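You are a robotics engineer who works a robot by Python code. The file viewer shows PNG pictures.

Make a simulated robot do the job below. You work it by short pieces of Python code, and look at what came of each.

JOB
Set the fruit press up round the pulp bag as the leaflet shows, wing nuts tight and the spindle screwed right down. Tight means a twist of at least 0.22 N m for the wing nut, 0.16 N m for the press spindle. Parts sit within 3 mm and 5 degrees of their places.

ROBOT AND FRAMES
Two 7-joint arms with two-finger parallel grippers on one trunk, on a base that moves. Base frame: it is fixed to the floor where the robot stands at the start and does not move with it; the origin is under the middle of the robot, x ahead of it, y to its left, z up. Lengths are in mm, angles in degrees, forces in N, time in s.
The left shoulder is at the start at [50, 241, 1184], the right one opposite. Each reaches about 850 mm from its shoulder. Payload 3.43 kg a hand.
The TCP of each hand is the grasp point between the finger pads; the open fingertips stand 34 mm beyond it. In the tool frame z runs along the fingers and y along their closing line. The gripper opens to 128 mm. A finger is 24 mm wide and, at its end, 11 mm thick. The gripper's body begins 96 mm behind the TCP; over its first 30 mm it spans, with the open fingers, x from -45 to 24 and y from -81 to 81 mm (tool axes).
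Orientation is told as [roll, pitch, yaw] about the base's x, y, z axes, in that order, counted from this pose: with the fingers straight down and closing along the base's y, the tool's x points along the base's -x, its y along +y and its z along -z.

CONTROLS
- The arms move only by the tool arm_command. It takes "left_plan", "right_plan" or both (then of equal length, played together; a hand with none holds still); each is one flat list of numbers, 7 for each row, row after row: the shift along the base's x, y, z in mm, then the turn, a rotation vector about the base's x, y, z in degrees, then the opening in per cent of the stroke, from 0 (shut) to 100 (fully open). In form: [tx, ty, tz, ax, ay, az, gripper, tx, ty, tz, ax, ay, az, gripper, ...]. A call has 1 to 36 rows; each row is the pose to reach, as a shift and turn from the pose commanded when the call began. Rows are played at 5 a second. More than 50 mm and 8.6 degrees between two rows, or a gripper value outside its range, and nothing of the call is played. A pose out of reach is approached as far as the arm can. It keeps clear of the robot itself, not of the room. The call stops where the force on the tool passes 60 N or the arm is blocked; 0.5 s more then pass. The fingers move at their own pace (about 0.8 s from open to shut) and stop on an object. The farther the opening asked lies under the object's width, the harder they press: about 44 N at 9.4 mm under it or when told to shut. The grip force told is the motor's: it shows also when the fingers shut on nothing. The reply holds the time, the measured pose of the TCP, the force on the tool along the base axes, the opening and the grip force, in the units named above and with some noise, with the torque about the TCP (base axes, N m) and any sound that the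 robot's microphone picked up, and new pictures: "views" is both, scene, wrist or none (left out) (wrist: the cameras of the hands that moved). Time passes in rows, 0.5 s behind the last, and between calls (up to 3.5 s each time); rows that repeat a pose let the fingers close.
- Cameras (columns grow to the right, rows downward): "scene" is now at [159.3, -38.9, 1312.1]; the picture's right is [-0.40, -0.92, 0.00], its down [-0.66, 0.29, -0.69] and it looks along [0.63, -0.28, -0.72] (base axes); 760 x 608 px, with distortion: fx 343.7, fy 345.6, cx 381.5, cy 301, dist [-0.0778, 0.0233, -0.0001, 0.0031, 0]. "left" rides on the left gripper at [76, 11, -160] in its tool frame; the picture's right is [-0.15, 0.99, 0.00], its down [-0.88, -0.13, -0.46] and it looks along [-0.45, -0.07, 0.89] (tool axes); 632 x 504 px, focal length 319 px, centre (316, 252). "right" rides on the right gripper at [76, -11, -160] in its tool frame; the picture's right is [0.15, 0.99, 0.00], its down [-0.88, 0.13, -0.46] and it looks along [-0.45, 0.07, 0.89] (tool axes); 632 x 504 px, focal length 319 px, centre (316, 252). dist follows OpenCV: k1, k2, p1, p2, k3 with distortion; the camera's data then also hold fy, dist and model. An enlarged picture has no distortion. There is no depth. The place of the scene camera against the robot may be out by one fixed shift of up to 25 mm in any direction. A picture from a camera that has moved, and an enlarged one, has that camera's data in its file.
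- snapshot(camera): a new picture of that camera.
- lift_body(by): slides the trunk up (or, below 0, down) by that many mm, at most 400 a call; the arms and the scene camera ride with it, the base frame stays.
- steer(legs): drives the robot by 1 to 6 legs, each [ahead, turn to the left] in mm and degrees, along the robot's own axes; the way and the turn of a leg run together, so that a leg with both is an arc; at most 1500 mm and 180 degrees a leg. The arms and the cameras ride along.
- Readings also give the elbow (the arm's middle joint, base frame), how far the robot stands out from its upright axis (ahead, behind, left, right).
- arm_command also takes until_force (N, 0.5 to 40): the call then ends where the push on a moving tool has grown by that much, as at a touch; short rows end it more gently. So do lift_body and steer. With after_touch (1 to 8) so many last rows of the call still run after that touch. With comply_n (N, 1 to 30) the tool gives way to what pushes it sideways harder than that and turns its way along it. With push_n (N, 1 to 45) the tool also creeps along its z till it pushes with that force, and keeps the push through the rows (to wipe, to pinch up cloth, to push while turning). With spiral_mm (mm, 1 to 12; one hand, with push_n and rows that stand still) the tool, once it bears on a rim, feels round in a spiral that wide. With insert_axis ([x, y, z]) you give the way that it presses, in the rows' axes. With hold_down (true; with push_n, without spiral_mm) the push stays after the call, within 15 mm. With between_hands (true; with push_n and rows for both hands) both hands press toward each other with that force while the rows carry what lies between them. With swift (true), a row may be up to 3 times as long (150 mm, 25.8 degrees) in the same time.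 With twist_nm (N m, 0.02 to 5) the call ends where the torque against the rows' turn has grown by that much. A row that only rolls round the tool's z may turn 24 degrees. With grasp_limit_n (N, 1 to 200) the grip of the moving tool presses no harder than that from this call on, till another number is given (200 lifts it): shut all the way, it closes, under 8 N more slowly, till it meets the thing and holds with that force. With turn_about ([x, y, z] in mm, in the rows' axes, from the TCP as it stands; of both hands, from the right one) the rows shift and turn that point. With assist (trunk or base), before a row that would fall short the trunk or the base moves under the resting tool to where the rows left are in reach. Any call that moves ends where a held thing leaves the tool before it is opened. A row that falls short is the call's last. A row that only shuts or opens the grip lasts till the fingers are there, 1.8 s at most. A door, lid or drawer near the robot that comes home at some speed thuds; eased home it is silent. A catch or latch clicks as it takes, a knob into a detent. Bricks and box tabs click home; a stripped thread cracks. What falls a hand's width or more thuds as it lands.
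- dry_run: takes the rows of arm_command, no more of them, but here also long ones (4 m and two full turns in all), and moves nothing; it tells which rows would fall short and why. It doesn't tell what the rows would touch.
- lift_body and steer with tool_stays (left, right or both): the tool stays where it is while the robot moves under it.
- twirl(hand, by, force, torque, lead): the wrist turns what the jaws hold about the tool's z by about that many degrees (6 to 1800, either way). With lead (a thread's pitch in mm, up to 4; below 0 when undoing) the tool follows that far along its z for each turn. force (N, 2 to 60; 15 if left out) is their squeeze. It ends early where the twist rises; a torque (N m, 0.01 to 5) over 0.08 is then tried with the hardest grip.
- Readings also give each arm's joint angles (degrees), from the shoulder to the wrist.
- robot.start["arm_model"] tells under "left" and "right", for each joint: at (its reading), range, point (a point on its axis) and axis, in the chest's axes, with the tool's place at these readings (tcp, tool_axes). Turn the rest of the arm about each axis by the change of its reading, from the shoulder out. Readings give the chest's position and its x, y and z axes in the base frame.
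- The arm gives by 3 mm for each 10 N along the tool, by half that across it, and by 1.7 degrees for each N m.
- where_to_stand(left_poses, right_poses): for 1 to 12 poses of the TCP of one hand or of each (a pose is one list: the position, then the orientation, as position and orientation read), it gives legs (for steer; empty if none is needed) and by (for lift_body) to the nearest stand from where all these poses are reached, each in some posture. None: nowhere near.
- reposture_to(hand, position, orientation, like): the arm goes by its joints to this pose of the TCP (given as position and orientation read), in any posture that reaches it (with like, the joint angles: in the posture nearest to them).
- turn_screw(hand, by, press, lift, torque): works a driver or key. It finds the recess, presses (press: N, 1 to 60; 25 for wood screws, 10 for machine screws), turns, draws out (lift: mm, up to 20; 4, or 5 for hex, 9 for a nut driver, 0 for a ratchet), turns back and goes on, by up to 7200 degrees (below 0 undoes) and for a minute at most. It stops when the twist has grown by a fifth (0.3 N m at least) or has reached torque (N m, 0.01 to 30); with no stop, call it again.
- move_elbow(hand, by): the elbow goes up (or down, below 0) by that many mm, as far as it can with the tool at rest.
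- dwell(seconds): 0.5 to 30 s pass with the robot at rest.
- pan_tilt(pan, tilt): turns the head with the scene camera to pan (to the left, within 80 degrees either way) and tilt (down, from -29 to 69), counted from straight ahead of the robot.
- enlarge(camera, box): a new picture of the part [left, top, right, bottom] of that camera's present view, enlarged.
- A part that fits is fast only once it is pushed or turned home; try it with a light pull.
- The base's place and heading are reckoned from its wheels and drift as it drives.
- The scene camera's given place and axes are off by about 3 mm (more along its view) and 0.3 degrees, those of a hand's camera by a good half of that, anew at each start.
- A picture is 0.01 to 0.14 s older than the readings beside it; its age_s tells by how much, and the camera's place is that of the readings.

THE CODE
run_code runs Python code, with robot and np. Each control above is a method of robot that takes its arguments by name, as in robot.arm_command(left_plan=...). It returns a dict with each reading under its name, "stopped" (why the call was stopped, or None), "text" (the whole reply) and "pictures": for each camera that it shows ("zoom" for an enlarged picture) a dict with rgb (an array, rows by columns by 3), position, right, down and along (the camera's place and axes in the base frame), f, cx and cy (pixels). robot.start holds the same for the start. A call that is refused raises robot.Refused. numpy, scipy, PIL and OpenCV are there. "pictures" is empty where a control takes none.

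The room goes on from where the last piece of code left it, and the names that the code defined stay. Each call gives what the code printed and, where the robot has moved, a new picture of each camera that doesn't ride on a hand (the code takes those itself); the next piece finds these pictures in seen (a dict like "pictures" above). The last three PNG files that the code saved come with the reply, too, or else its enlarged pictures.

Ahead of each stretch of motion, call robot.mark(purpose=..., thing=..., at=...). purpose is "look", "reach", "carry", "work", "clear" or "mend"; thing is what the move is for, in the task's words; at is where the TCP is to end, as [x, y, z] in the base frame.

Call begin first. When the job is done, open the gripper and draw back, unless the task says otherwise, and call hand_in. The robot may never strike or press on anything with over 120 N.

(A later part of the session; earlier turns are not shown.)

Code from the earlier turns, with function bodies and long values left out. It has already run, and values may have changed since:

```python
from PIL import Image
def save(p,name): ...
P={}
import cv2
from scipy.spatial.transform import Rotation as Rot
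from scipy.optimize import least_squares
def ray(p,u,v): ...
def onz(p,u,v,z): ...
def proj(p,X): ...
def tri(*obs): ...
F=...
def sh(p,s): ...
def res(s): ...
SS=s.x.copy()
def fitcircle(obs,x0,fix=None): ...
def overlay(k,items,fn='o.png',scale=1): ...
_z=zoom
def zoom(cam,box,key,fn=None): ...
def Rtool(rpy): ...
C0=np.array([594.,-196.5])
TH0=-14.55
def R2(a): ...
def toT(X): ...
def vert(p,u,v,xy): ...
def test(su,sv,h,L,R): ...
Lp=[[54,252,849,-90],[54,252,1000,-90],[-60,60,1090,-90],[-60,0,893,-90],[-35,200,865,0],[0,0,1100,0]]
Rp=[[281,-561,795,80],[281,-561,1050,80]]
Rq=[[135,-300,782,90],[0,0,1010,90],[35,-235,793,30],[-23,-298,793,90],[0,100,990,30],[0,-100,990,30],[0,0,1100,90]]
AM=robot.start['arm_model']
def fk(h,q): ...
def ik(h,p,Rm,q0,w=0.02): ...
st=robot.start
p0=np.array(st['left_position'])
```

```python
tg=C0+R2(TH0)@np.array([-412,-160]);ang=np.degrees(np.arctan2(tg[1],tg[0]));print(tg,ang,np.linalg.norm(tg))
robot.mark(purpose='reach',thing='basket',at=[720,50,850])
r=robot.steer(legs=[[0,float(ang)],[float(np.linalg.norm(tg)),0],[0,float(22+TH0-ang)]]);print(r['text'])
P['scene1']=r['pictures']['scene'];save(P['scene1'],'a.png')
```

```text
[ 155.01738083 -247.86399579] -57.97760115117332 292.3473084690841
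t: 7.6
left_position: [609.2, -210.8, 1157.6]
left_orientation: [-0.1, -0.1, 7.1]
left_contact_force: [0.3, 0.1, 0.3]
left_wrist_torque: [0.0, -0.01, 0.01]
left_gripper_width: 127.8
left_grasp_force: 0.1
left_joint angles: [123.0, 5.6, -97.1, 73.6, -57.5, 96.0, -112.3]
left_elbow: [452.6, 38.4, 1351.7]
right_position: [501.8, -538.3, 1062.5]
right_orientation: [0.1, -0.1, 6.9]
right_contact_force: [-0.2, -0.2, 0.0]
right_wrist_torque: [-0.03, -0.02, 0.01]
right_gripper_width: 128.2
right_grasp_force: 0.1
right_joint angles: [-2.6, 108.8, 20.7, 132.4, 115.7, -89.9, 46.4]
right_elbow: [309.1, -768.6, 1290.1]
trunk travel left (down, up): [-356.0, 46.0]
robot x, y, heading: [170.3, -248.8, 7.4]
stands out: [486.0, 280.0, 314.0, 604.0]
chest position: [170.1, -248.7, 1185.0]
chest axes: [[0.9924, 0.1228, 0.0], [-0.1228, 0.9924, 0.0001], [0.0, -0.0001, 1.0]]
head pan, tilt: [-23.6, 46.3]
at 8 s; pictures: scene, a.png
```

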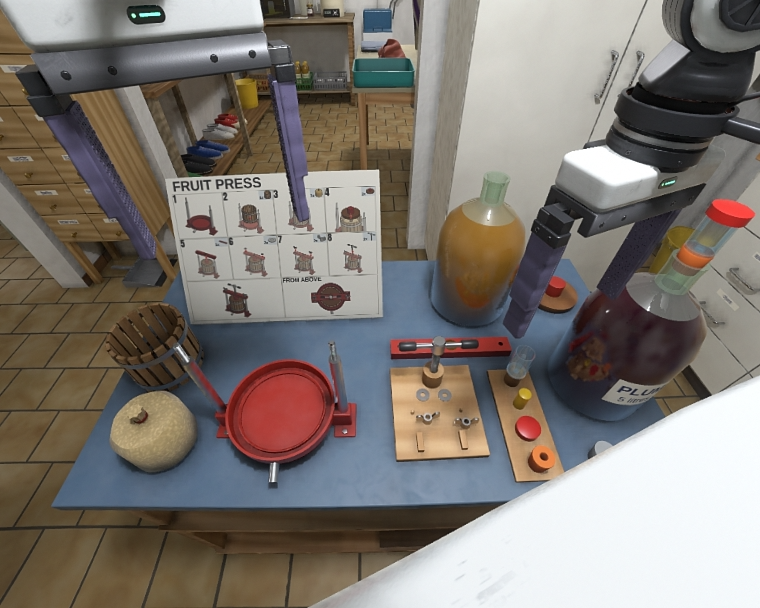

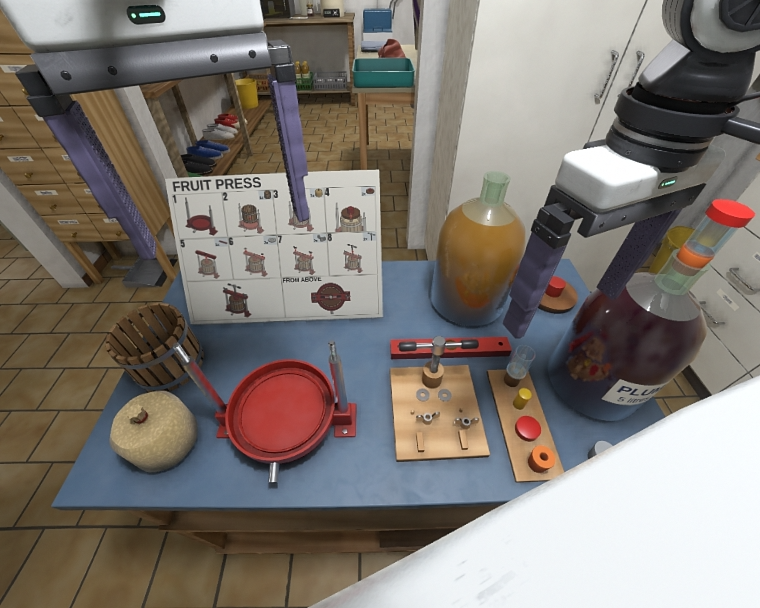

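```python
last=r
for c in ['left','right']:
    P[c+'1']=robot.snapshot(camera=c)['pictures'][c];save(P[c+'1'],c+'.png')
zoom=_z
zoom('scene',[160,165,390,330],'S1leaf')
```

```text
at 8 s; pictures: left.png, right.png, S1leaf.png
```

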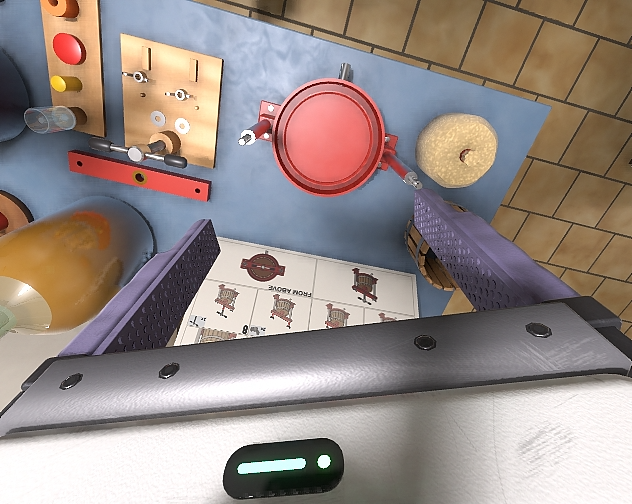

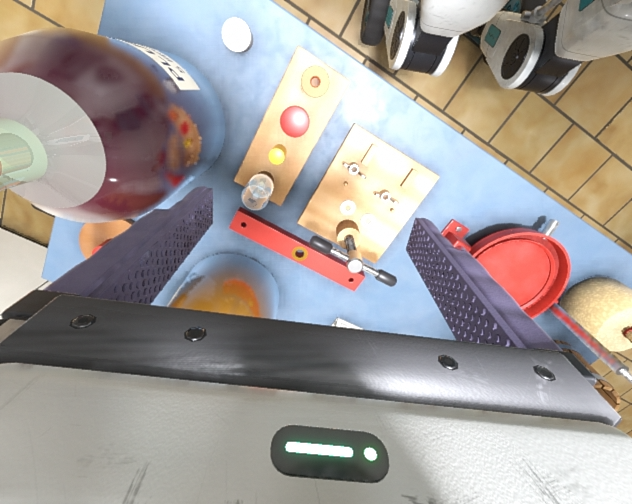

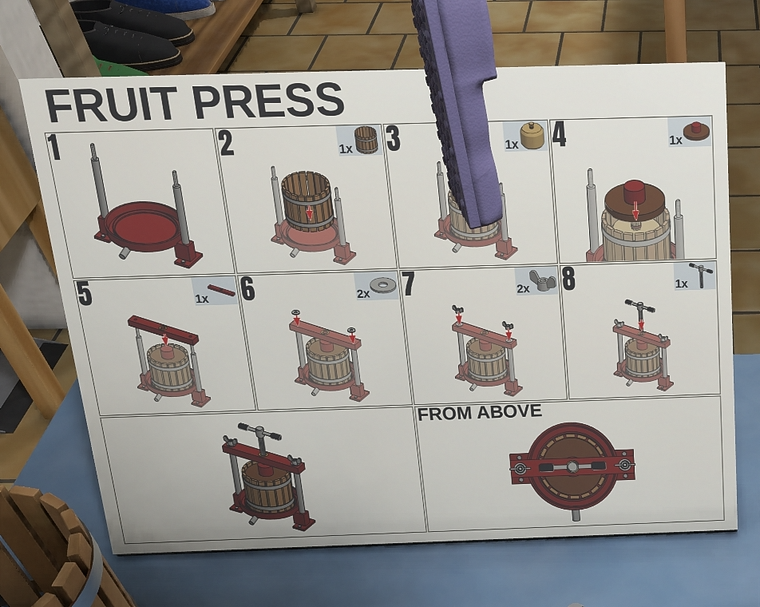

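```python
zoom('left',[230,50,430,210],'L1a');zoom('left',[55,55,235,205],'L1b');zoom('left',[400,100,510,200],'L1c')
```

```text
at 8 s; pictures: L1a.png, L1b.png, L1c.png
```

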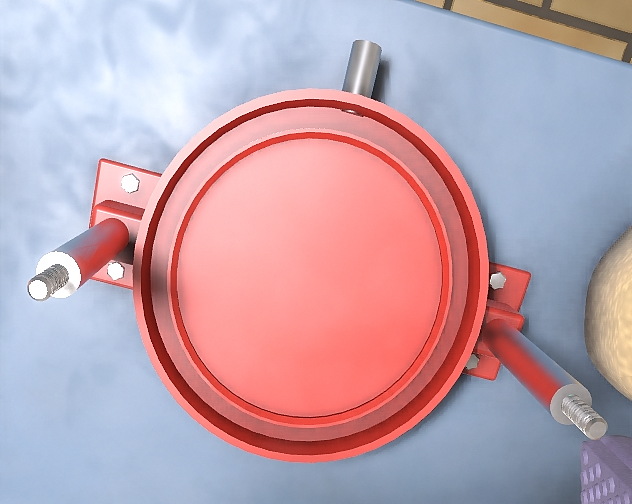

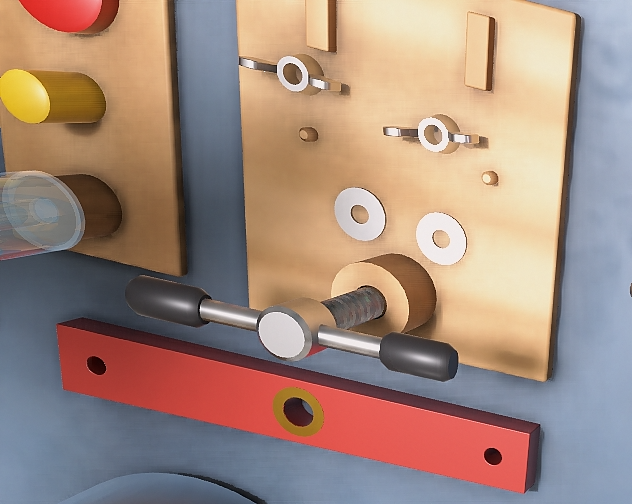

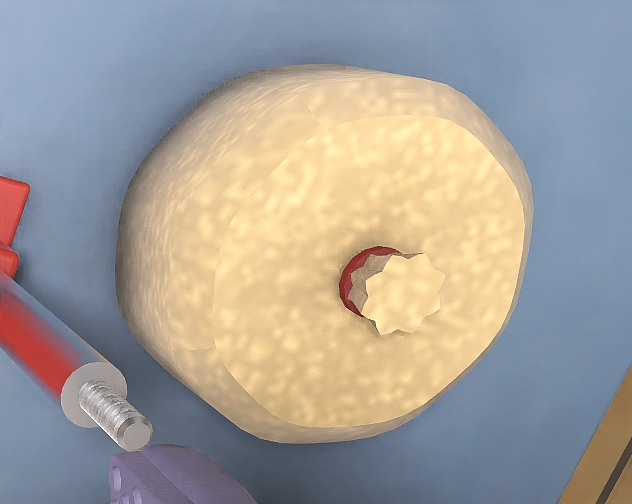

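```python
zoom('scene',[160,325,370,492],'S1a');zoom('scene',[375,330,525,450],'S1b');zoom('scene',[70,295,290,478],'S1c')
```

```text
at 8 s; pictures: S1a.png, S1b.png, S1c.png
```

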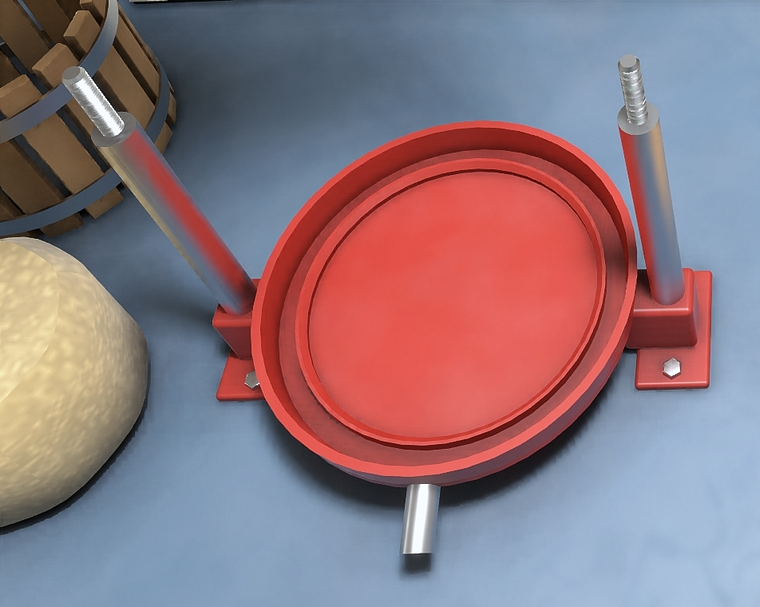

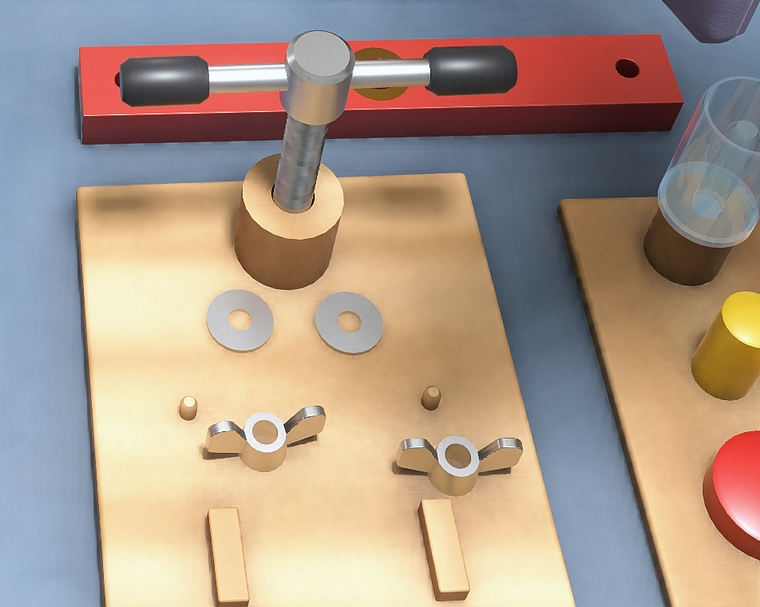

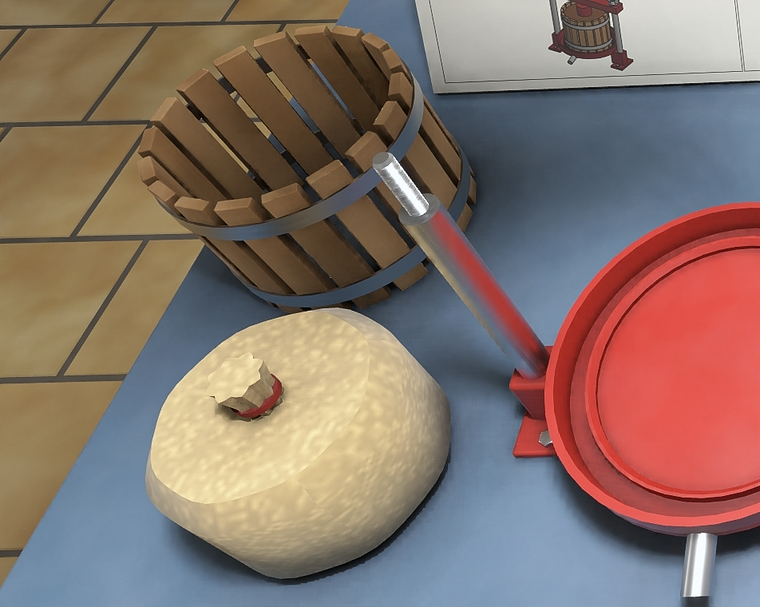

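```python
zoom('right',[220,145,410,297],'R1b');zoom('right',[420,205,632,385],'R1a');zoom('scene',[515,255,600,323],'S1p')
```

```text
at 8 s; pictures: R1b.png, R1a.png, S1p.png
```

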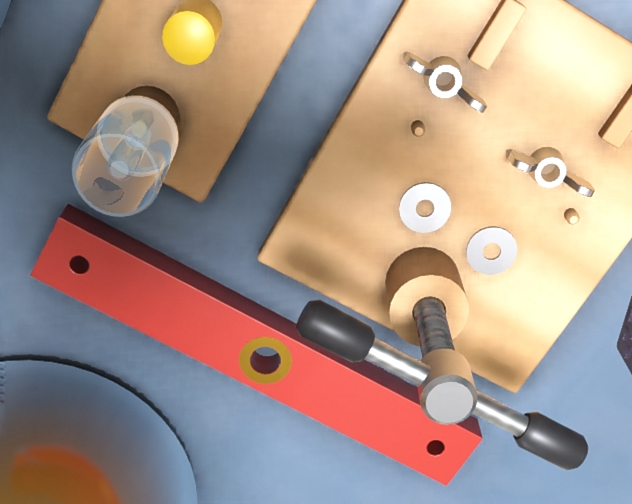

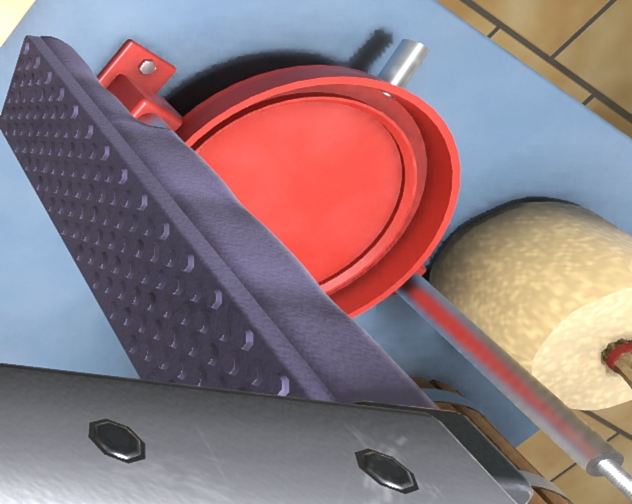

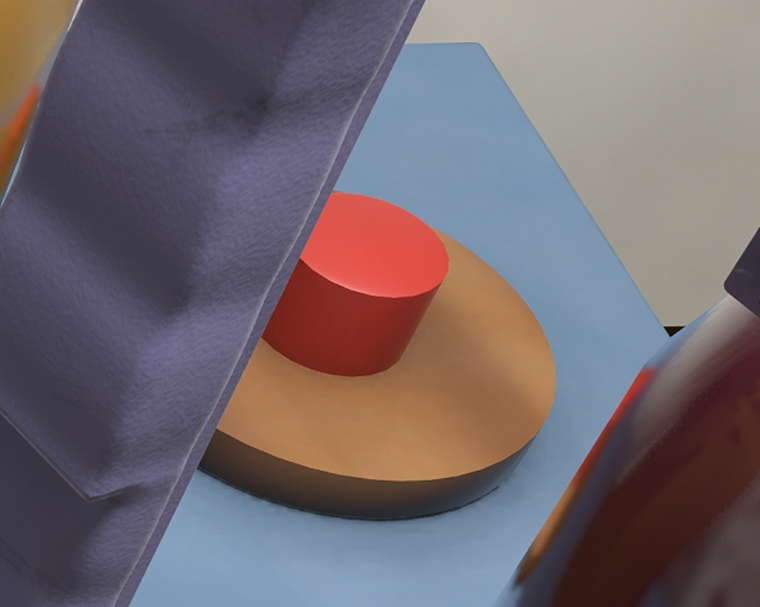

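```python
for k in ['scene0','S0a','S0b','S0c','S0t','S0p']: P[k]=sh(P[k],-SS)
for k in ['left1','L1a','L1b','L1c','S1a','S1b','scene1','S0a','S0p']: print(k,P[k]['position'],P[k]['along'],P[k]['f'])
OBS={k:list(v) for k,v in F.items()}
def add(n,*o): OBS.setdefault(n,[]).extend(o)
add('screwR',('L1a',130,183),('S1a',672,366),('R1a',148,68))
add('screwL',('L1a',499,280))
add('rodL',('L1a',596,428),('S1a',73,74))
add('rodR',('L1a',37,289),('S1a',629,62),('S0a',604,35))
add('shL',('L1a',572,405),('S1a',114,129),('R1a',604,466),('L0a',299,358),('S0a',125,150))
add('shR',('L1a',58,275),('S1a',638,119),('S0a',599,103))
add('wA',('L1b',441,238),('S1b',240,320),('R1b',492,251))
add('wB',('L1b',360,214),('S1b',349,322),('R1b',425,208))
add('nA',('L1b',433,134.5),('S1b',265,431.5),('R1b',550,172.5))
add('nB',('L1b',292,73.5),('S1b',457.5,455),('R1b',445,81))
add('sp',('L1b',281,334),('S1b',320,54),('R1b',450,400))
add('bL',('L1b',493,456.5),('R1b',435.5,447.5),('S0b',133.5,168.5))
add('bR',('L1b',96.5,365),('R1b',79.5,264.5),('S1b',627,68),('S0b',557,124))
add('bM',('L1b',299,412),('R1b',265,360))
add('knot',('L1c',404,294),('S1c',235,377))
STAND={}
def camof(k): return {'s':'S','l':'L','r':'R'}[k[0].lower()]
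def standof(k):
    if k in STAND: return STAND[k]
    return int([c for c in k if c.isdigit()][0])
HEAD={0:0.,1:7.05}
def corr(k,cal,drift=None):
    p=P[k];c=camof(k);A=np.array([p['right'],p['down'],p['along']],float).T
    e=cal[c];A2=A@Rot.from_rotvec(np.radians(e[3:6])).as_matrix();pos=np.array(p['position'],float)+A@e[:3]
    if c=='S':
        s=cal['shift'];pos=pos+np.r_[R2(HEAD[standof(k)])@s[:2],s[2]]
    if drift is not None:
        Rz=Rot.from_euler('z',drift[2],degrees=True).as_matrix();pv=np.array([594,-196,0.])
        pos=Rz@(pos-pv)+pv+[drift[0],drift[1],0];A2=Rz@A2
    q=dict(p);q.update(position=pos,right=A2[:,0],down=A2[:,1],along=A2[:,2]);return q
def BA(cur):
    names=[n for n in OBS if len(OBS[n])>1];keys=sorted({o[0] for n in names for o in OBS[n]})
    stands=sorted({standof(k) for k in keys}-{cur})
    X0=[tri(*[(P[a],b,c) for a,b,c in OBS[n]])[0] for n in names]
    def un(x):
        cal={'S':x[0:6],'L':x[6:12],'R':x[12:18],'shift':x[18:21]};i=21
        dr={s:x[i+3*j:i+3*j+3] for j,s in enumerate(stands)};dr[cur]=np.zeros(3);i+=3*len(stands)
        pn=x[i:i+2*len(keys)].reshape(-1,2);i+=2*len(keys)
        return cal,dr,pn,x[i:].reshape(-1,3)
    def f(x,det=False):
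        cal,dr,pn,X=un(x);Q={k:corr(k,cal,dr[standof(k)]) for k in keys};out=[];lab=[]
        for n,Xn in zip(names,X):
            for k,u,v in OBS[n]:
                e=proj(Q[k],Xn)+pn[keys.index(k)]*Q[k]['f']/1000-[u,v];out+=list(e/1.0);lab.append((n,k,e.round(1)))
        if det: return lab
        out+=list(cal['S'][:3]/3)+list(cal['S'][3:]/.3)+list(cal['L'][:3]/1.7)+list(cal['L'][3:]/.17)+list(cal['R'][:3]/1.7)+list(cal['R'][3:]/.17)+list(cal['shift']/15)+list(pn.ravel()/0.8)
        for s in stands: out+=list(dr[s]/[20,20,2])
        return np.array(out)
    x0=np.r_[np.zeros(18),SS,np.zeros(3*len(stands)+2*len(keys)),np.ravel(X0)]
    r=least_squares(f,x0);cal,dr,pn,X=un(r.x)
    print('cost',r.cost,[l for l in f(r.x,True) if np.abs(l[2]).max()>1.8])
    return cal,dr,dict(zip(names,X))
np.set_printoptions(suppress=True,precision=2)
CAL,DR,X=BA(1);print(CAL,DR)
for n in X: print(n,X[n])
print(np.linalg.norm(X['rodL']-X['rodR']),np.linalg.norm(X['bL']-X['bR']))
```

```text
left1 [ 532.4 -210.3 1318.1] [ 0.455  -0.0105 -0.8904] 319.2
L1a [ 532.4 -210.3 1318.1] [ 0.455  -0.0105 -0.8904] 1005.4
L1b [ 532.4 -210.3 1318.1] [ 0.455  -0.0105 -0.8904] 1072.4
L1c [ 532.4 -210.3 1318.1] [ 0.455  -0.0105 -0.8904] 1608.6
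S1a [ 333.1 -268.2 1312.1] [ 0.662  -0.1961 -0.7234] 1171.5
S1b [ 333.1 -268.2 1312.1] [ 0.662  -0.1961 -0.7234] 1696.3
scene1 [ 333.1 -268.2 1312.1] [ 0.662  -0.1961 -0.7234] 343.7
S0a [ 159.3  -38.9 1312.1] [ 0.6329 -0.276  -0.7234] 1428.9
S0p [ 159.3  -38.9 1312.1] [ 0.6329 -0.276  -0.7234] 2473.0
cost 25.648455925740617 []
{'S': array([ 0.52,  0.54, -0.29,  0.04, -0.08,  0.16]), 'L': array([ 0.34, -0.17,  1.35,  0.1 ,  0.17, -0.  ]), 'R': array([-0.13,  0.33, -1.36,  0.09,  0.06,  0.08]), 'shift': array([-18.86,  -6.04,  -3.9 ])} {0: array([12.34,  1.98, -0.34]), 1: array([0., 0., 0.])}
screwR [ 558.59 -283.13  747.89]
screwL [609.98 -88.8  749.1 ]
rodL [632.09 -95.62 963.5 ]
wA [ 581.95 -430.93  752.72]
wB [ 569.97 -468.16  752.76]
nA [ 536.11 -421.2   763.54]
nB [ 510.21 -479.26  763.89]
sp [ 606.09 -457.55  869.14]
knot [624.6   11.49 851.99]
rodR [ 580.72 -289.62  962.28]
shL [632.49 -95.24 927.93]
shR [ 580.47 -289.29  926.97]
bL [ 689.95 -424.08  758.79]
bR [ 638.09 -617.96  758.42]
bM [ 664.43 -521.07  757.81]
200.68947638783078 200.69125557879934
at 8 s; pictures: none, as the robot has not moved
```

```python
def Q(k): return corr(k,CAL,DR[standof(k)])
def fitcircle(obs,x0,fix=None):
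    Qs={k:Q(k) for k,_ in obs}
    def f(x):
        x=list(x)
        if fix is not None: x=[x[0],x[1],fix,x[2]]
        out=[]
        for k,pts in obs:
            for u,v in pts:
                Xp=onz(Qs[k],u,v,x[2]);out.append(np.hypot(Xp[0]-x[0],Xp[1]-x[1])-x[3])
        return out
    r=least_squares(f,x0 if fix is None else [x0[0],x0[1],x0[3]]);return r.x.round(1),round(float(np.abs(r.fun).max()),2)
def T(*obs): return tri(*[(Q(k),u,v) for k,u,v in obs])
def overlay(k,items,fn='o.png',scale=1):
    p=Q(k);im=p['rgb'].copy()
    if scale!=1: im=cv2.resize(im,None,fx=scale,fy=scale,interpolation=cv2.INTER_CUBIC)
    for it in items:
        it=np.array(it,float)
        if it.ndim==1 and len(it)==4:
            a=np.linspace(0,2*np.pi,73);pts=np.stack([it[0]+it[3]*np.cos(a),it[1]+it[3]*np.sin(a),it[2]+0*a],1)
        elif it.ndim==1: 
            q=(proj(p,it)+.5)*scale-.5;cv2.drawMarker(im,(int(round(q[0])),int(round(q[1]))),(0,255,0),cv2.MARKER_CROSS,9,1);continue
        else: pts=it
        q=(proj(p,pts)+.5)*scale-.5
        cv2.polylines(im,[np.round(q*16).astype(np.int32)],False,(0,255,0),1,cv2.LINE_AA,4)
    Image.fromarray(im).save(fn)
s0=[(187,165),(192,136),(208,113),(237,91),(271,71),(313,62),(353,59),(387,64),(414,77),(428,96),(431,122),(417,148),(390,173),(352,192),(308,205),(264,208),(226,202),(197,185)]
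s1=[(146,170),(147,141),(164,111),(193,82),(230,58),(271,40),(311,31),(346,32),(375,42),(393,60),(397,86),(386,116),(362,146),(326,174),(281,195),(234,205),(192,204),(161,191)]
bk,e=fitcircle([('S0c',s0),('S1c',s1),('L0a',[(439,414),(457,395),(485,385),(516,382),(545,389),(571,403),(589,424)])],[780,20,855,60]);print('basket',bk,e)
for k,ss in [('S0c',s0),('S1c',s1)]:
    pts=np.array([onz(Q(k),u,v,bk[2]) for u,v in ss]);a=np.degrees(np.arctan2(pts[:,1]-bk[1],pts[:,0]-bk[0]));print(pts.mean(0),np.sort(a%360).round())
print('floor',fitcircle([('S0t',[(135,305),(385,131),(624,290)]),('L0t',[(430,250),(265,398)]),('L1a',[(177,275),(310,138),(441,275),(310,417)]),('S1a',[(480,172),(309,330)])],[605,-197,790,65]))
print('ringtop',fitcircle([('S0t',[(115,300),(385,105),(642,285),(375,496)]),('L0t',[(230,63),(444,255),(265,418)]),('L1a',[(166,275),(310,128),(452,275),(310,428)])],[605,-197,790,65]))
print('bag top',fitcircle([('S0c',[(297,400),(380,448),(440,430),(497,345),(430,296),(330,335),(478,395),(325,436)]),('L0g',[(330,173),(153,330),(320,477),(483,330),(430,207),(200,212)]),('L1c',[(420,114),(213,320),(330,427),(525,230),(280,160),(480,350)])],[620,10,830,42]))
print('knot',fitcircle([('L1c',[(364,283),(392,254),(424,253),(445,276),(439,307),(412,332),(382,335),(361,313)]),('L0g',[(298,338),(334,331),(364,348),(369,378),(349,404),(314,412),(287,395),(279,364)])],[620,10,850,11]))
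print('plate top',fitcircle([('S1p',[(442,232),(520,290),(555,375),(520,445),(400,481),(300,467),(220,432)]),('S0p',[(208,300),(230,262),(290,241),(225,342),(250,365)]),('L0p',[(0,222),(30,255),(45,288)]),('right1',[(79,240),(85,255)])],[730,-810,760,54]))
print('airlock cap',vert(Q('scene1'),730,208,(515,-750)))
overlay('S1c',[[bk[0],bk[1],bk[2],64],[bk[0],bk[1],bk[2],57],[bk[0],bk[1],742,64],[624.6,11.5,755,53],[624.6,11.5,820,53]],'a.png')
overlay('L1c',[[624.6,11.5,755,53],[624.6,11.5,820,53]],'b.png')
overlay('S0c',[[bk[0],bk[1],bk[2],64],[bk[0],bk[1],bk[2],57],[bk[0],bk[1],742,64],[624.6,11.5,755,53],[624.6,11.5,820,53],[bk[0],bk[1],bk[2]-20,65]],'c.png')
```

```text
basket [786.3  23.5 851.2  61.5] 4.59
[786.12  25.13 851.2 ] [ 14.  34.  54.  72.  93. 110. 131. 150. 170. 191. 210. 231. 251. 273.
 292. 313. 333. 353.]
[787.01  23.52 851.2 ] [ 12.  32.  52.  72.  91. 111. 130. 151. 172. 193. 213. 232. 252. 272.
 292. 312. 333. 352.]
floor (array([ 605.5, -191.9,  786.5,   66.1]), 1.68)
ringtop (array([ 606.1, -192. ,  790.8,   71.1]), 1.1)
bag top (array([624.6,  12.1, 825.9,  45.4]), 2.38)
knot (array([624.2,  10.7, 853.3,  11.9]), 0.33)
plate top (array([ 737.7, -813.3,  754.1,   57.1]), 5.49)
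airlock cap [ 519.31 -748.13 1112.51]
at 8 s; pictures: a.png, b.png, c.png
```

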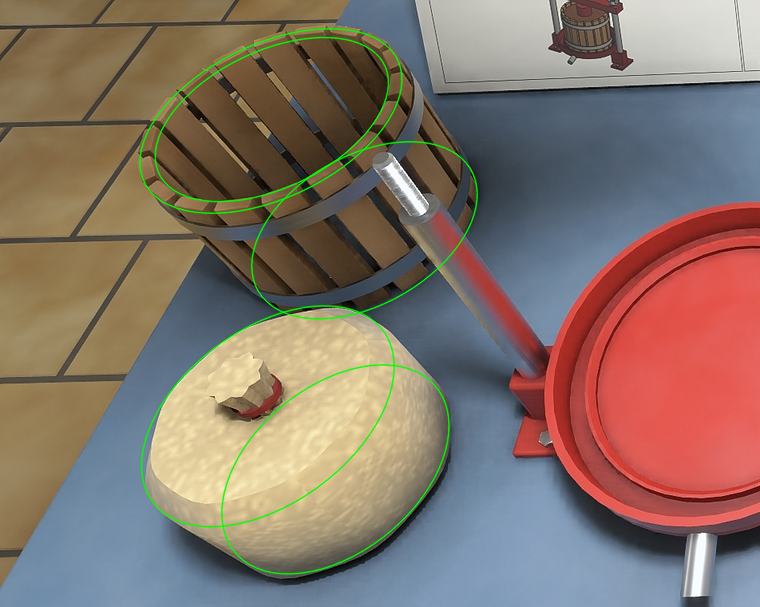

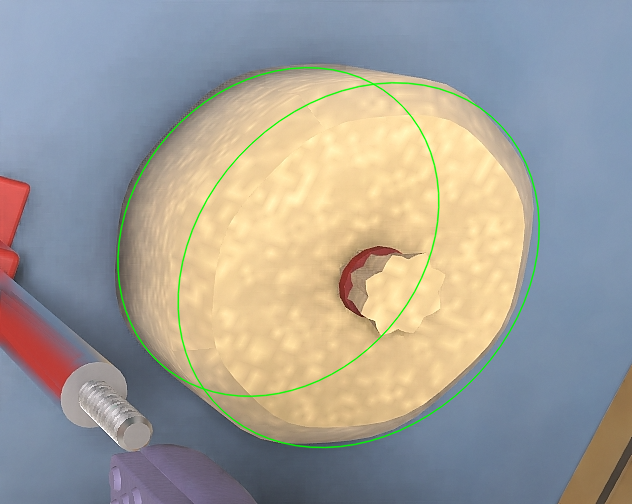

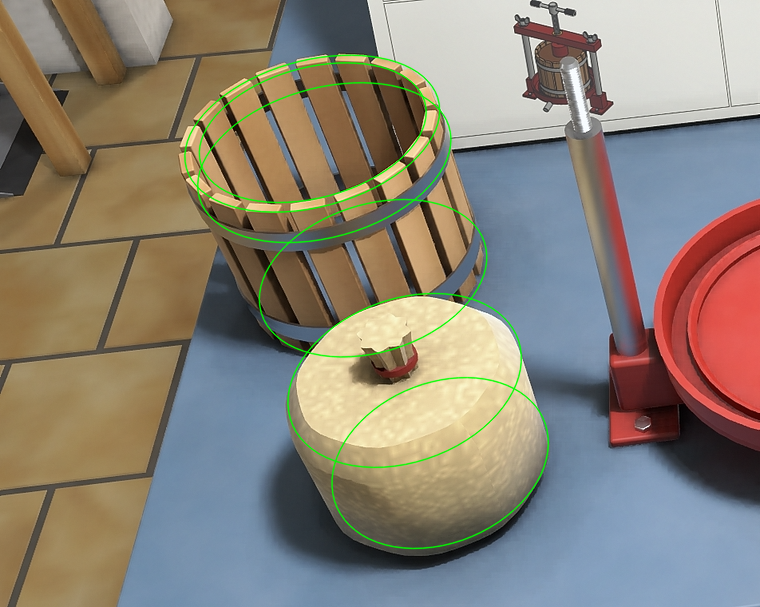

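```python
from scipy.spatial.transform import Slerp
def meas(h,n=4):
    ps=[];os=[]
    for i in range(n):
        r=robot.snapshot(camera=h)
        ps.append(r[h+'_position']);os.append(r[h+'_orientation'])
    return np.mean(ps,0),np.mean(os,0),np.std(ps,0)
r=robot.snapshot(camera='left');print(r.keys())
def RY(y): return Rot.from_euler('z',y,degrees=True) if np.isscalar(y) else (y if isinstance(y,Rot) else Rot.from_euler('xyz',y,degrees=True))
CMD={h:{'p':np.array(last[h+'_position'],float),'R':RY(7.05),'g':128.} for h in ['left','right']}
def path(h,wps,v=42,w=7.5,blend=60,acc=14):
    # wps: (pos, yaw or rpy, opening mm); corner-blended, eased
    c=CMD[h];pts=[c['p']]+[np.array(x[0],float) for x in wps];Rs=[c['R']]+[RY(x[1]) for x in wps];gs=[c['g']]+[x[2] for x in wps]
    n=len(pts);pts=np.array(pts);Ls=np.linalg.norm(np.diff(pts,axis=0),axis=1)+1e-6
    ts=np.linspace(0,n-1,300*(n-1)+1);lin=lambda t:np.array([np.interp(t,range(n),pts[:,j]) for j in range(3)]).T
    pp=lin(ts)
    for i in range(1,n-1):
        b=blend[i-1] if not np.isscalar(blend) else blend
        a0=min(b/Ls[i-1],.5);a1=min(b/Ls[i],.5)
        if b<=0: continue
        m=(ts>=i-a0)&(ts<=i+a1);s=np.interp(ts[m],[i-a0,i,i+a1],[0,.5,1])[:,None]
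        pp[m]=(1-s)**2*lin(i-a0)+2*s*(1-s)*pts[i]+s*s*lin(i+a1)
    RR=Slerp(range(n),Rot.concatenate(Rs))(ts);gg=np.interp(ts,range(n),gs)
    ds=np.maximum(np.linalg.norm(np.diff(pp,axis=0),axis=1),np.degrees((RR[1:]*RR[:-1].inv()).magnitude())*v/w)+1e-7
    S=np.r_[0,np.cumsum(ds)];tot=S[-1]
    N=1
    while True:
        k=np.arange(N);st=np.minimum(v,acc*np.minimum(k+.7,N-k-.3))
        if st.sum()>=tot: break
        N+=1
    sk=np.cumsum(st)/st.sum()*tot;tk=np.clip(np.interp(sk,S,ts),0,n-1)
    Rk=Slerp(range(n),Rot.concatenate(Rs))(tk)
    return [(np.array([np.interp(t,ts,pp[:,j]) for j in range(3)]),Rk[i],float(np.interp(t,ts,gg))) for i,t in enumerate(tk)]
def rows(h,ps):
    c=CMD[h];out=[]
    for p,R_,g in ps: out+=[float(x) for x in np.r_[p-c['p'],np.degrees((R_*c['R'].inv()).as_rotvec()),np.clip(g/1.28,0,100)]]
    return out
def brief(r,hs):
    for h in hs:
        print(h,'p',r[h+'_position'],'o',r[h+'_orientation'],'F',r[h+'_contact_force'],'M',r[h+'_wrist_torque'],'w',r[h+'_gripper_width'],'gf',r[h+'_grasp_force'],'\n   q',r[h+'_joint angles'],'elb',r[h+'_elbow'])
    ex=[l for l in r['text'].split('\n') if not l.startswith(('left_','right_','stands','chest axes','head pan','trunk travel'))];print('  ',' | '.join(ex),'| stopped:',r['stopped'])
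def play(plans,quiet=False,**kw):
    global last
    N=max(len(p) for p in plans.values());plans={h:p+[p[-1]]*(N-len(p)) for h,p in plans.items()}
    for i in range(0,N,36):
        r=robot.arm_command(**{h+'_plan':rows(h,p[i:i+36]) for h,p in plans.items()},**kw);last=r
        for h,p in plans.items():
            e=p[i:i+36][-1]
            if r['stopped'] or any(k in kw for k in ['push_n','comply_n']): CMD[h]={'p':np.array(r[h+'_position'],float),'R':RY(r[h+'_orientation']),'g':e[2]}
            else: CMD[h]={'p':np.array(e[0],float),'R':e[1],'g':e[2]}
        if r['stopped']: break
    if not quiet or r['stopped']: brief(r,plans)
    return r
def dry(h,ps):
    idx=np.unique(np.linspace(0,len(ps)-1,min(36,len(ps))).round().astype(int));return robot.dry_run(**{h+'_plan':rows(h,[ps[i] for i in idx])})['text']
def go(h,wps,pk={},**kw):
    ps=path(h,wps,**pk);t=dry(h,ps)
    if 'every row' not in t: raise RuntimeError(t)
    return play({h:ps},**kw)
def grip(h,g,n=1,**kw):
    c=CMD[h];return play({h:[(c['p'],c['R'],g)]*n},**kw)
gp=bk[:2]+61.7*np.array([np.cos(np.radians(132)),np.sin(np.radians(132))])
robot.mark(purpose='reach',thing='basket',at=[float(gp[0]),float(gp[1]),848])
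r=go('left',[([gp[0]-5,gp[1]-10,1030],42,50),([*gp,905],42,46)],pk=dict(blend=80),views='wrist')
P['L1d']=r['pictures']['left'];overlay('L1d',[[bk[0],bk[1],bk[2],65],[bk[0],bk[1],bk[2],57.5],[*gp,bk[2]]],'a.png',1.5)
zoom('scene',[300,272,362,322],'b')
```

```text
dict_keys(['stopped', 'text', 'taken', 'pictures'])
left p [745.1, 69.7, 905.1] o [-0.1, -0.1, 42.0] F [-0.1, -0.8, -0.5] M [0.01, 0.0, 0.0] w 46.4 gf 0.0 
   q [96.0, 24.8, -113.8, 53.9, -72.6, 76.2, -119.3] elb [461.4, 148.9, 1206.7]
   t: 10.8 | left joints allow a turn about the tool's z of: [50.0, -300.0] | robot x, y, heading: [170.3, -248.7, 7.4] | chest position: [170.0, -248.5, 1185.2] | stopped: None
at 11 s; pictures: scene, a.png, b.png
```

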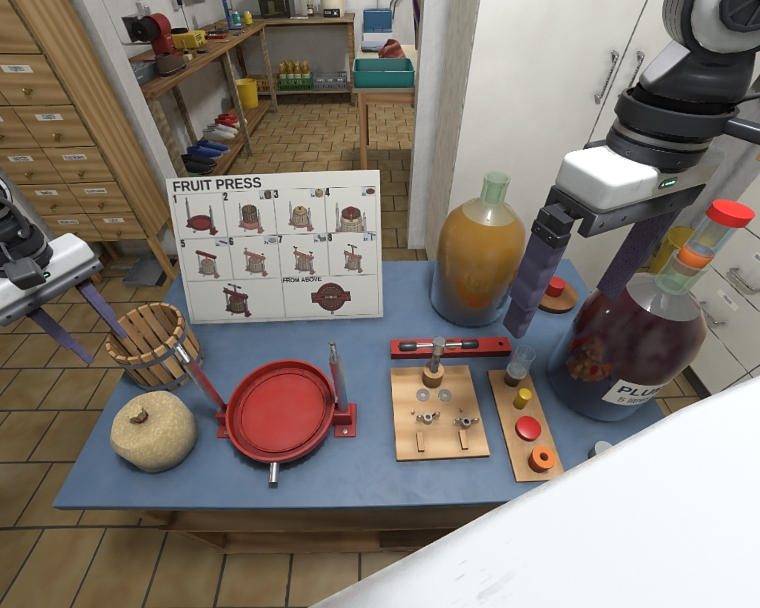

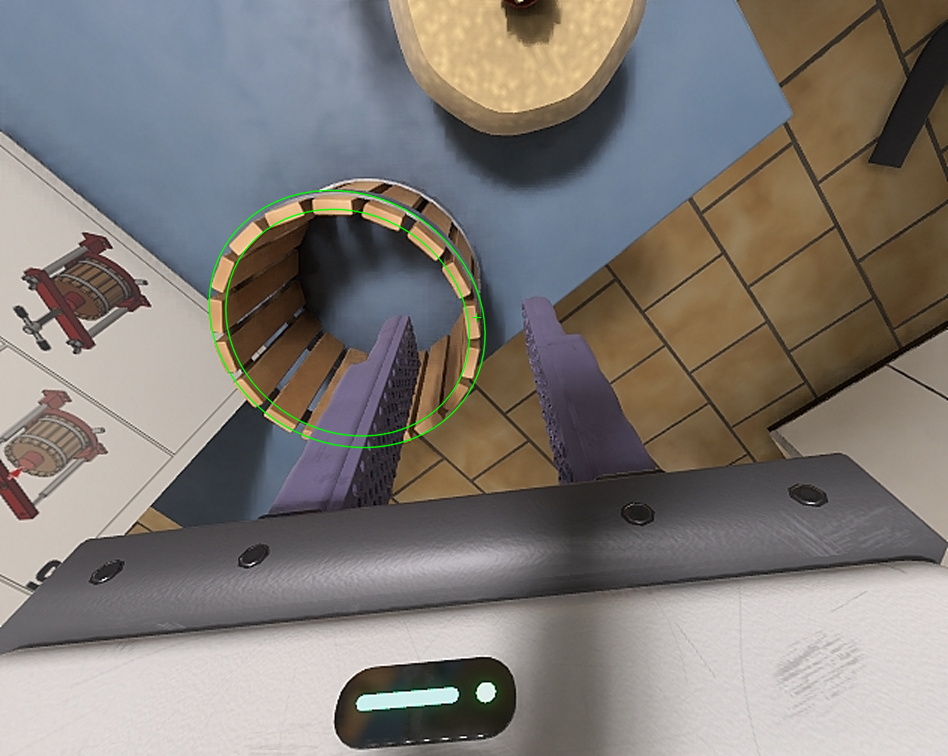

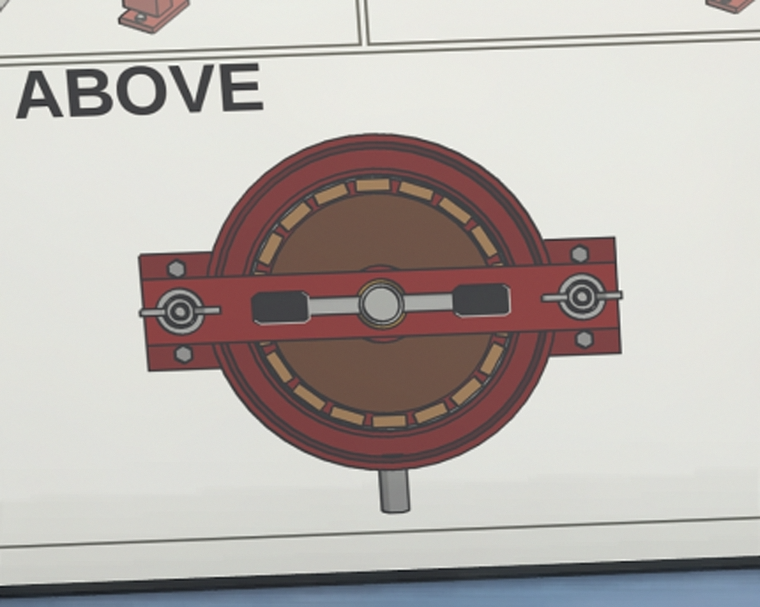

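```python
us=lambda pts,s:[((u+.5)/s-.5,(v+.5)/s-.5) for u,v in pts]
l1=us([(217,316),(223,273),(247,237),(286,213),(334,205),(384,214),(427,238),(457,276),(472,320),(469,364),(453,400),(227,358),(249,393),(279,419)],1.5)
bk2,e=fitcircle([('S0c',s0),('S1c',s1),('L1d',l1),('L1d',l1)],bk);print(bk2,e)
b3,e=fitcircle([('L1d',l1)],bk,fix=852);print(b3,e)
pts=np.array([onz(Q('L1d'),u,v,852) for u,v in l1]);a=np.degrees(np.arctan2(pts[:,1]-b3[1],pts[:,0]-b3[0]));print(np.sort(a%360).round())
gp=b3[:2]+(b3[2]+.3)*np.array([np.cos(np.radians(132)),np.sin(np.radians(132))]);print(gp)
r=go('left',[([*gp,849],42,46)],pk=dict(v=25))
r=grip('left',0,2,views='wrist')
P['L1e']=r['pictures']['left'];overlay('L1e',[[b3[0],b3[1],852,64.5],[b3[0],b3[1],852,57.5],[b3[0],b3[1],742,64.5]],'a.png',1.5)
```

```text
[789.1  24.2 849.3  61.6] 1.73
[787.8  23.5  60.7] 1.11
[ 89. 110. 132. 153. 173. 192. 212. 232. 252. 272. 293. 313. 333. 351.]
[746.98  68.83]
left p [745.7, 66.9, 848.7] o [-0.1, -0.1, 42.0] F [-0.2, 0.4, -0.9] M [0.02, 0.04, 0.03] w 46.4 gf 0.1 
   q [89.6, 22.8, -114.0, 49.9, -74.1, 71.4, -120.5] elb [468.8, 134.0, 1176.4]
   t: 12.2 | left joints allow a turn about the tool's z of: [50.0, -300.0] | robot x, y, heading: [170.3, -248.7, 7.4] | chest position: [170.0, -248.6, 1185.2] | stopped: None
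left p [747.7, 66.8, 849.0] o [-0.1, -0.2, 42.0] F [-1.0, -0.5, -1.0] M [-0.03, 0.02, 0.0] w 0.0 gf 33.7 
   q [89.7, 22.8, -114.0, 50.1, -74.2, 71.4, -120.4] elb [472.2, 134.5, 1174.5]
   t: 13.4 | left joints allow a turn about the tool's z of: [50.0, -300.0] | robot x, y, heading: [170.3, -248.7, 7.4] | chest position: [170.1, -248.5, 1185.2] | stopped: None
at 13 s; pictures: scene, a.png
```

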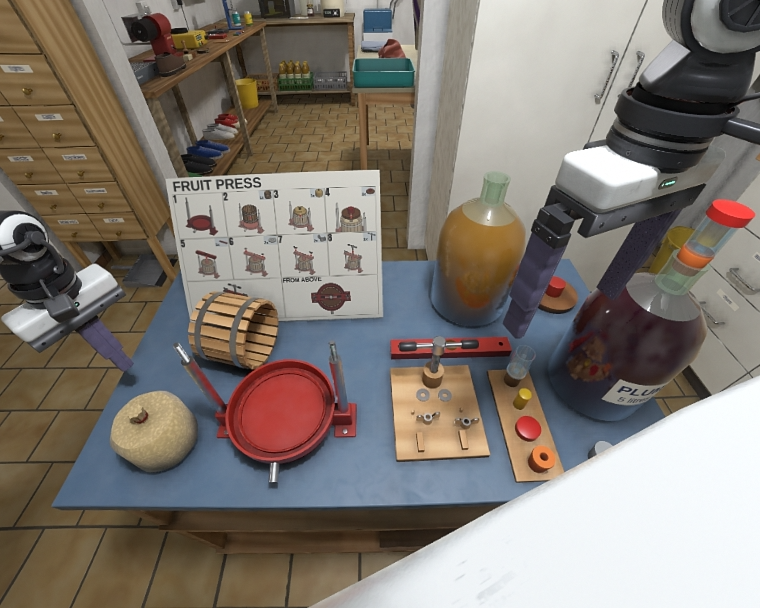

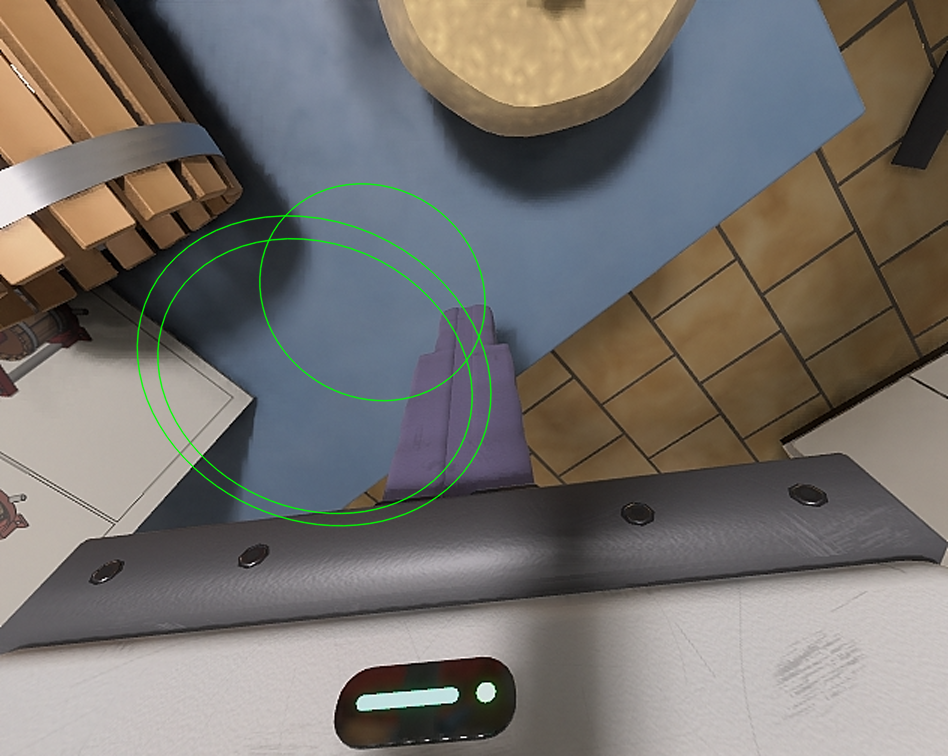

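```python
print(last['text'])
zoom('scene',[160,275,310,395],'S1f')
P['L1f']=robot.snapshot(camera='left')['pictures']['left'];save(P['L1f'],'L1f.png')
P['R1f']=robot.snapshot(camera='right')['pictures']['right'];save(P['R1f'],'R1f.png')
```

```text
t: 13.4
left_position: [747.7, 66.8, 849.0]
left_orientation: [-0.1, -0.2, 42.0]
left_contact_force: [-1.0, -0.5, -1.0]
left_mean force: [-0.13, -0.2, -0.06]
left_wrist_torque: [-0.03, 0.02, 0.0]
left_gripper_width: 0.0
left_grasp_force: 33.7
left_joint angles: [89.7, 22.8, -114.0, 50.1, -74.2, 71.4, -120.4]
left_elbow: [472.2, 134.5, 1174.5]
right_position: [501.9, -538.1, 1062.5]
right_orientation: [0.1, -0.1, 7.0]
right_contact_force: [0.0, 0.1, -0.5]
right_mean force: [0.15, 0.0, -0.01]
right_wrist_torque: [-0.03, 0.02, 0.02]
right_gripper_width: 128.2
right_grasp_force: 0.1
right_joint angles: [-2.6, 108.7, 20.6, 132.5, 115.7, -89.9, 46.4]
right_elbow: [309.1, -768.6, 1290.1]
left joints allow a turn about the tool's z of: [50.0, -300.0]
trunk travel left (down, up): [-356.0, 46.0]
robot x, y, heading: [170.3, -248.7, 7.4]
stands out: [668.0, 280.0, 415.0, 604.0]
chest position: [170.1, -248.5, 1185.2]
chest axes: [[0.9924, 0.1232, 0.0], [-0.1232, 0.9924, 0.0], [0.0, 0.0, 1.0]]
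head pan, tilt: [-23.6, 46.3]
at 13 s; pictures: S1f.png, L1f.png, R1f.png
```

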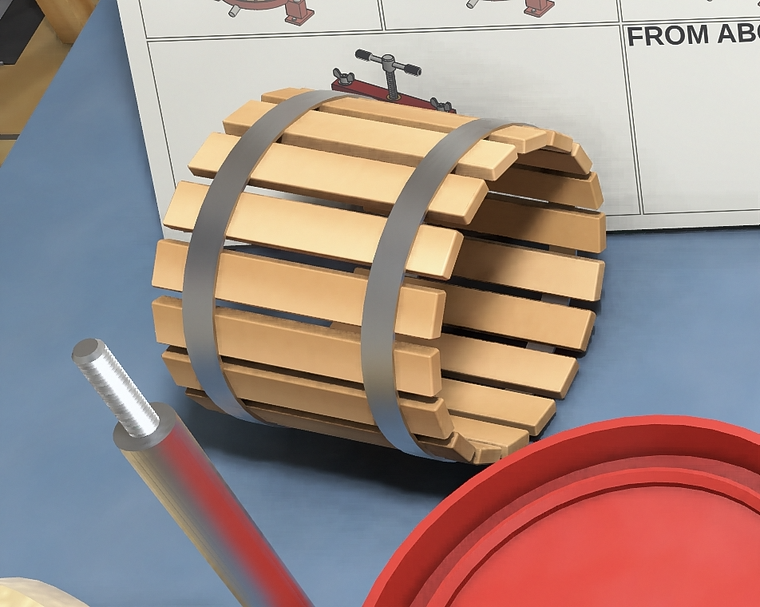

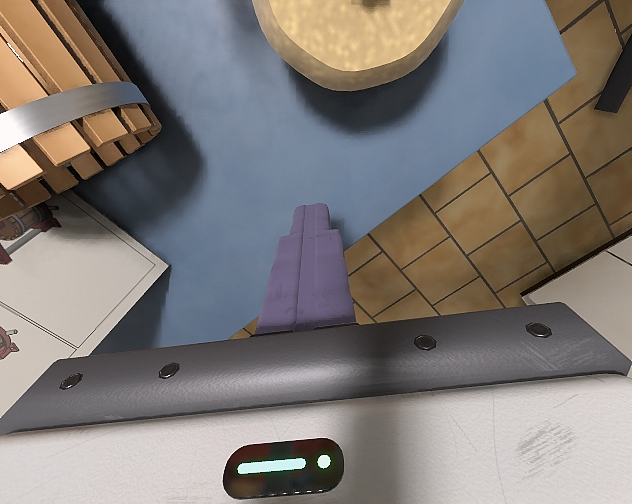

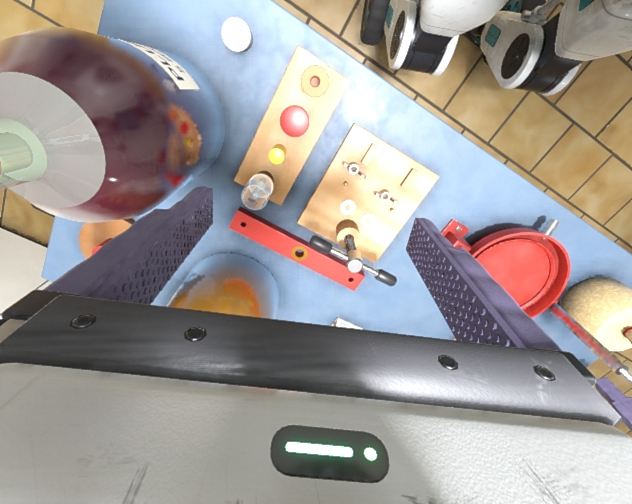

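```python
zoom('scene',[228,290,292,372],'S1g')
zoom('scene',[180,285,244,362],'S1h')
zoom('left',[0,30,200,230],'L1g')
```

```text
at 13 s; pictures: S1g.png, S1h.png, L1g.png
```

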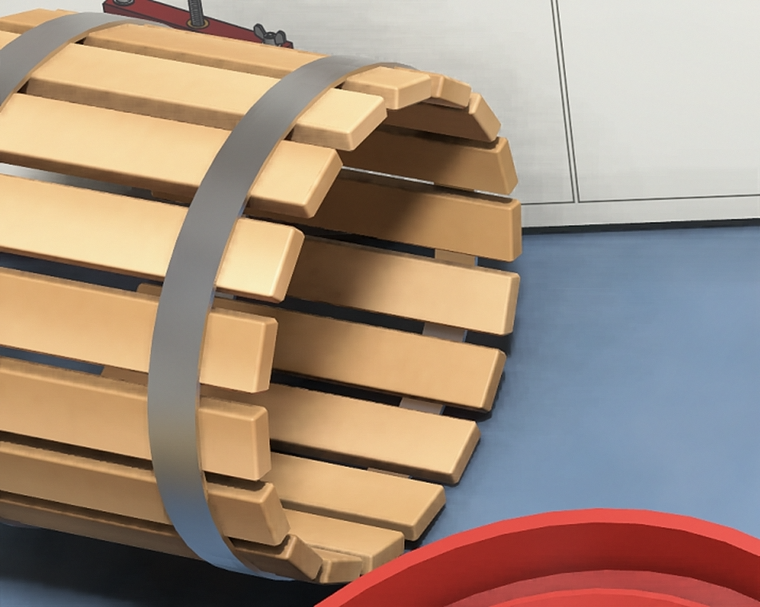

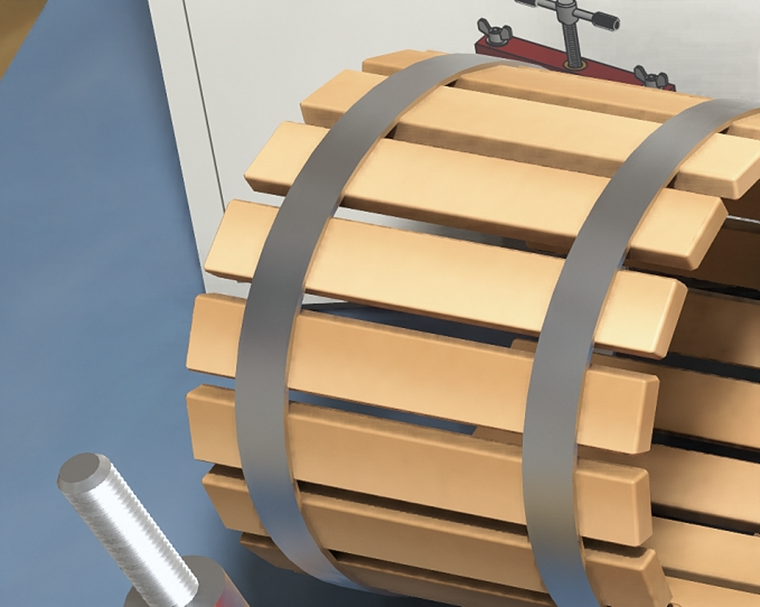

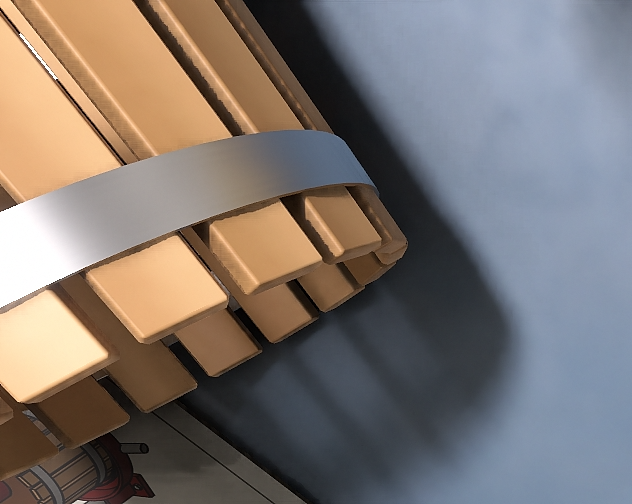

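```python
def crop(k,box,s,fn):
    Image.fromarray(cv2.resize(P[k]['rgb'][box[1]:box[3],box[0]:box[2]],None,fx=s,fy=s,interpolation=cv2.INTER_CUBIC)).save(fn)
crop('L1d',[125,105,340,305],4,'a.png');crop('S1c',[125,10,495,325],2.5,'b.png');crop('S0c',[165,40,500,360],2.5,'c.png')
```

```text
at 13 s; pictures: a.png, b.png, c.png
```

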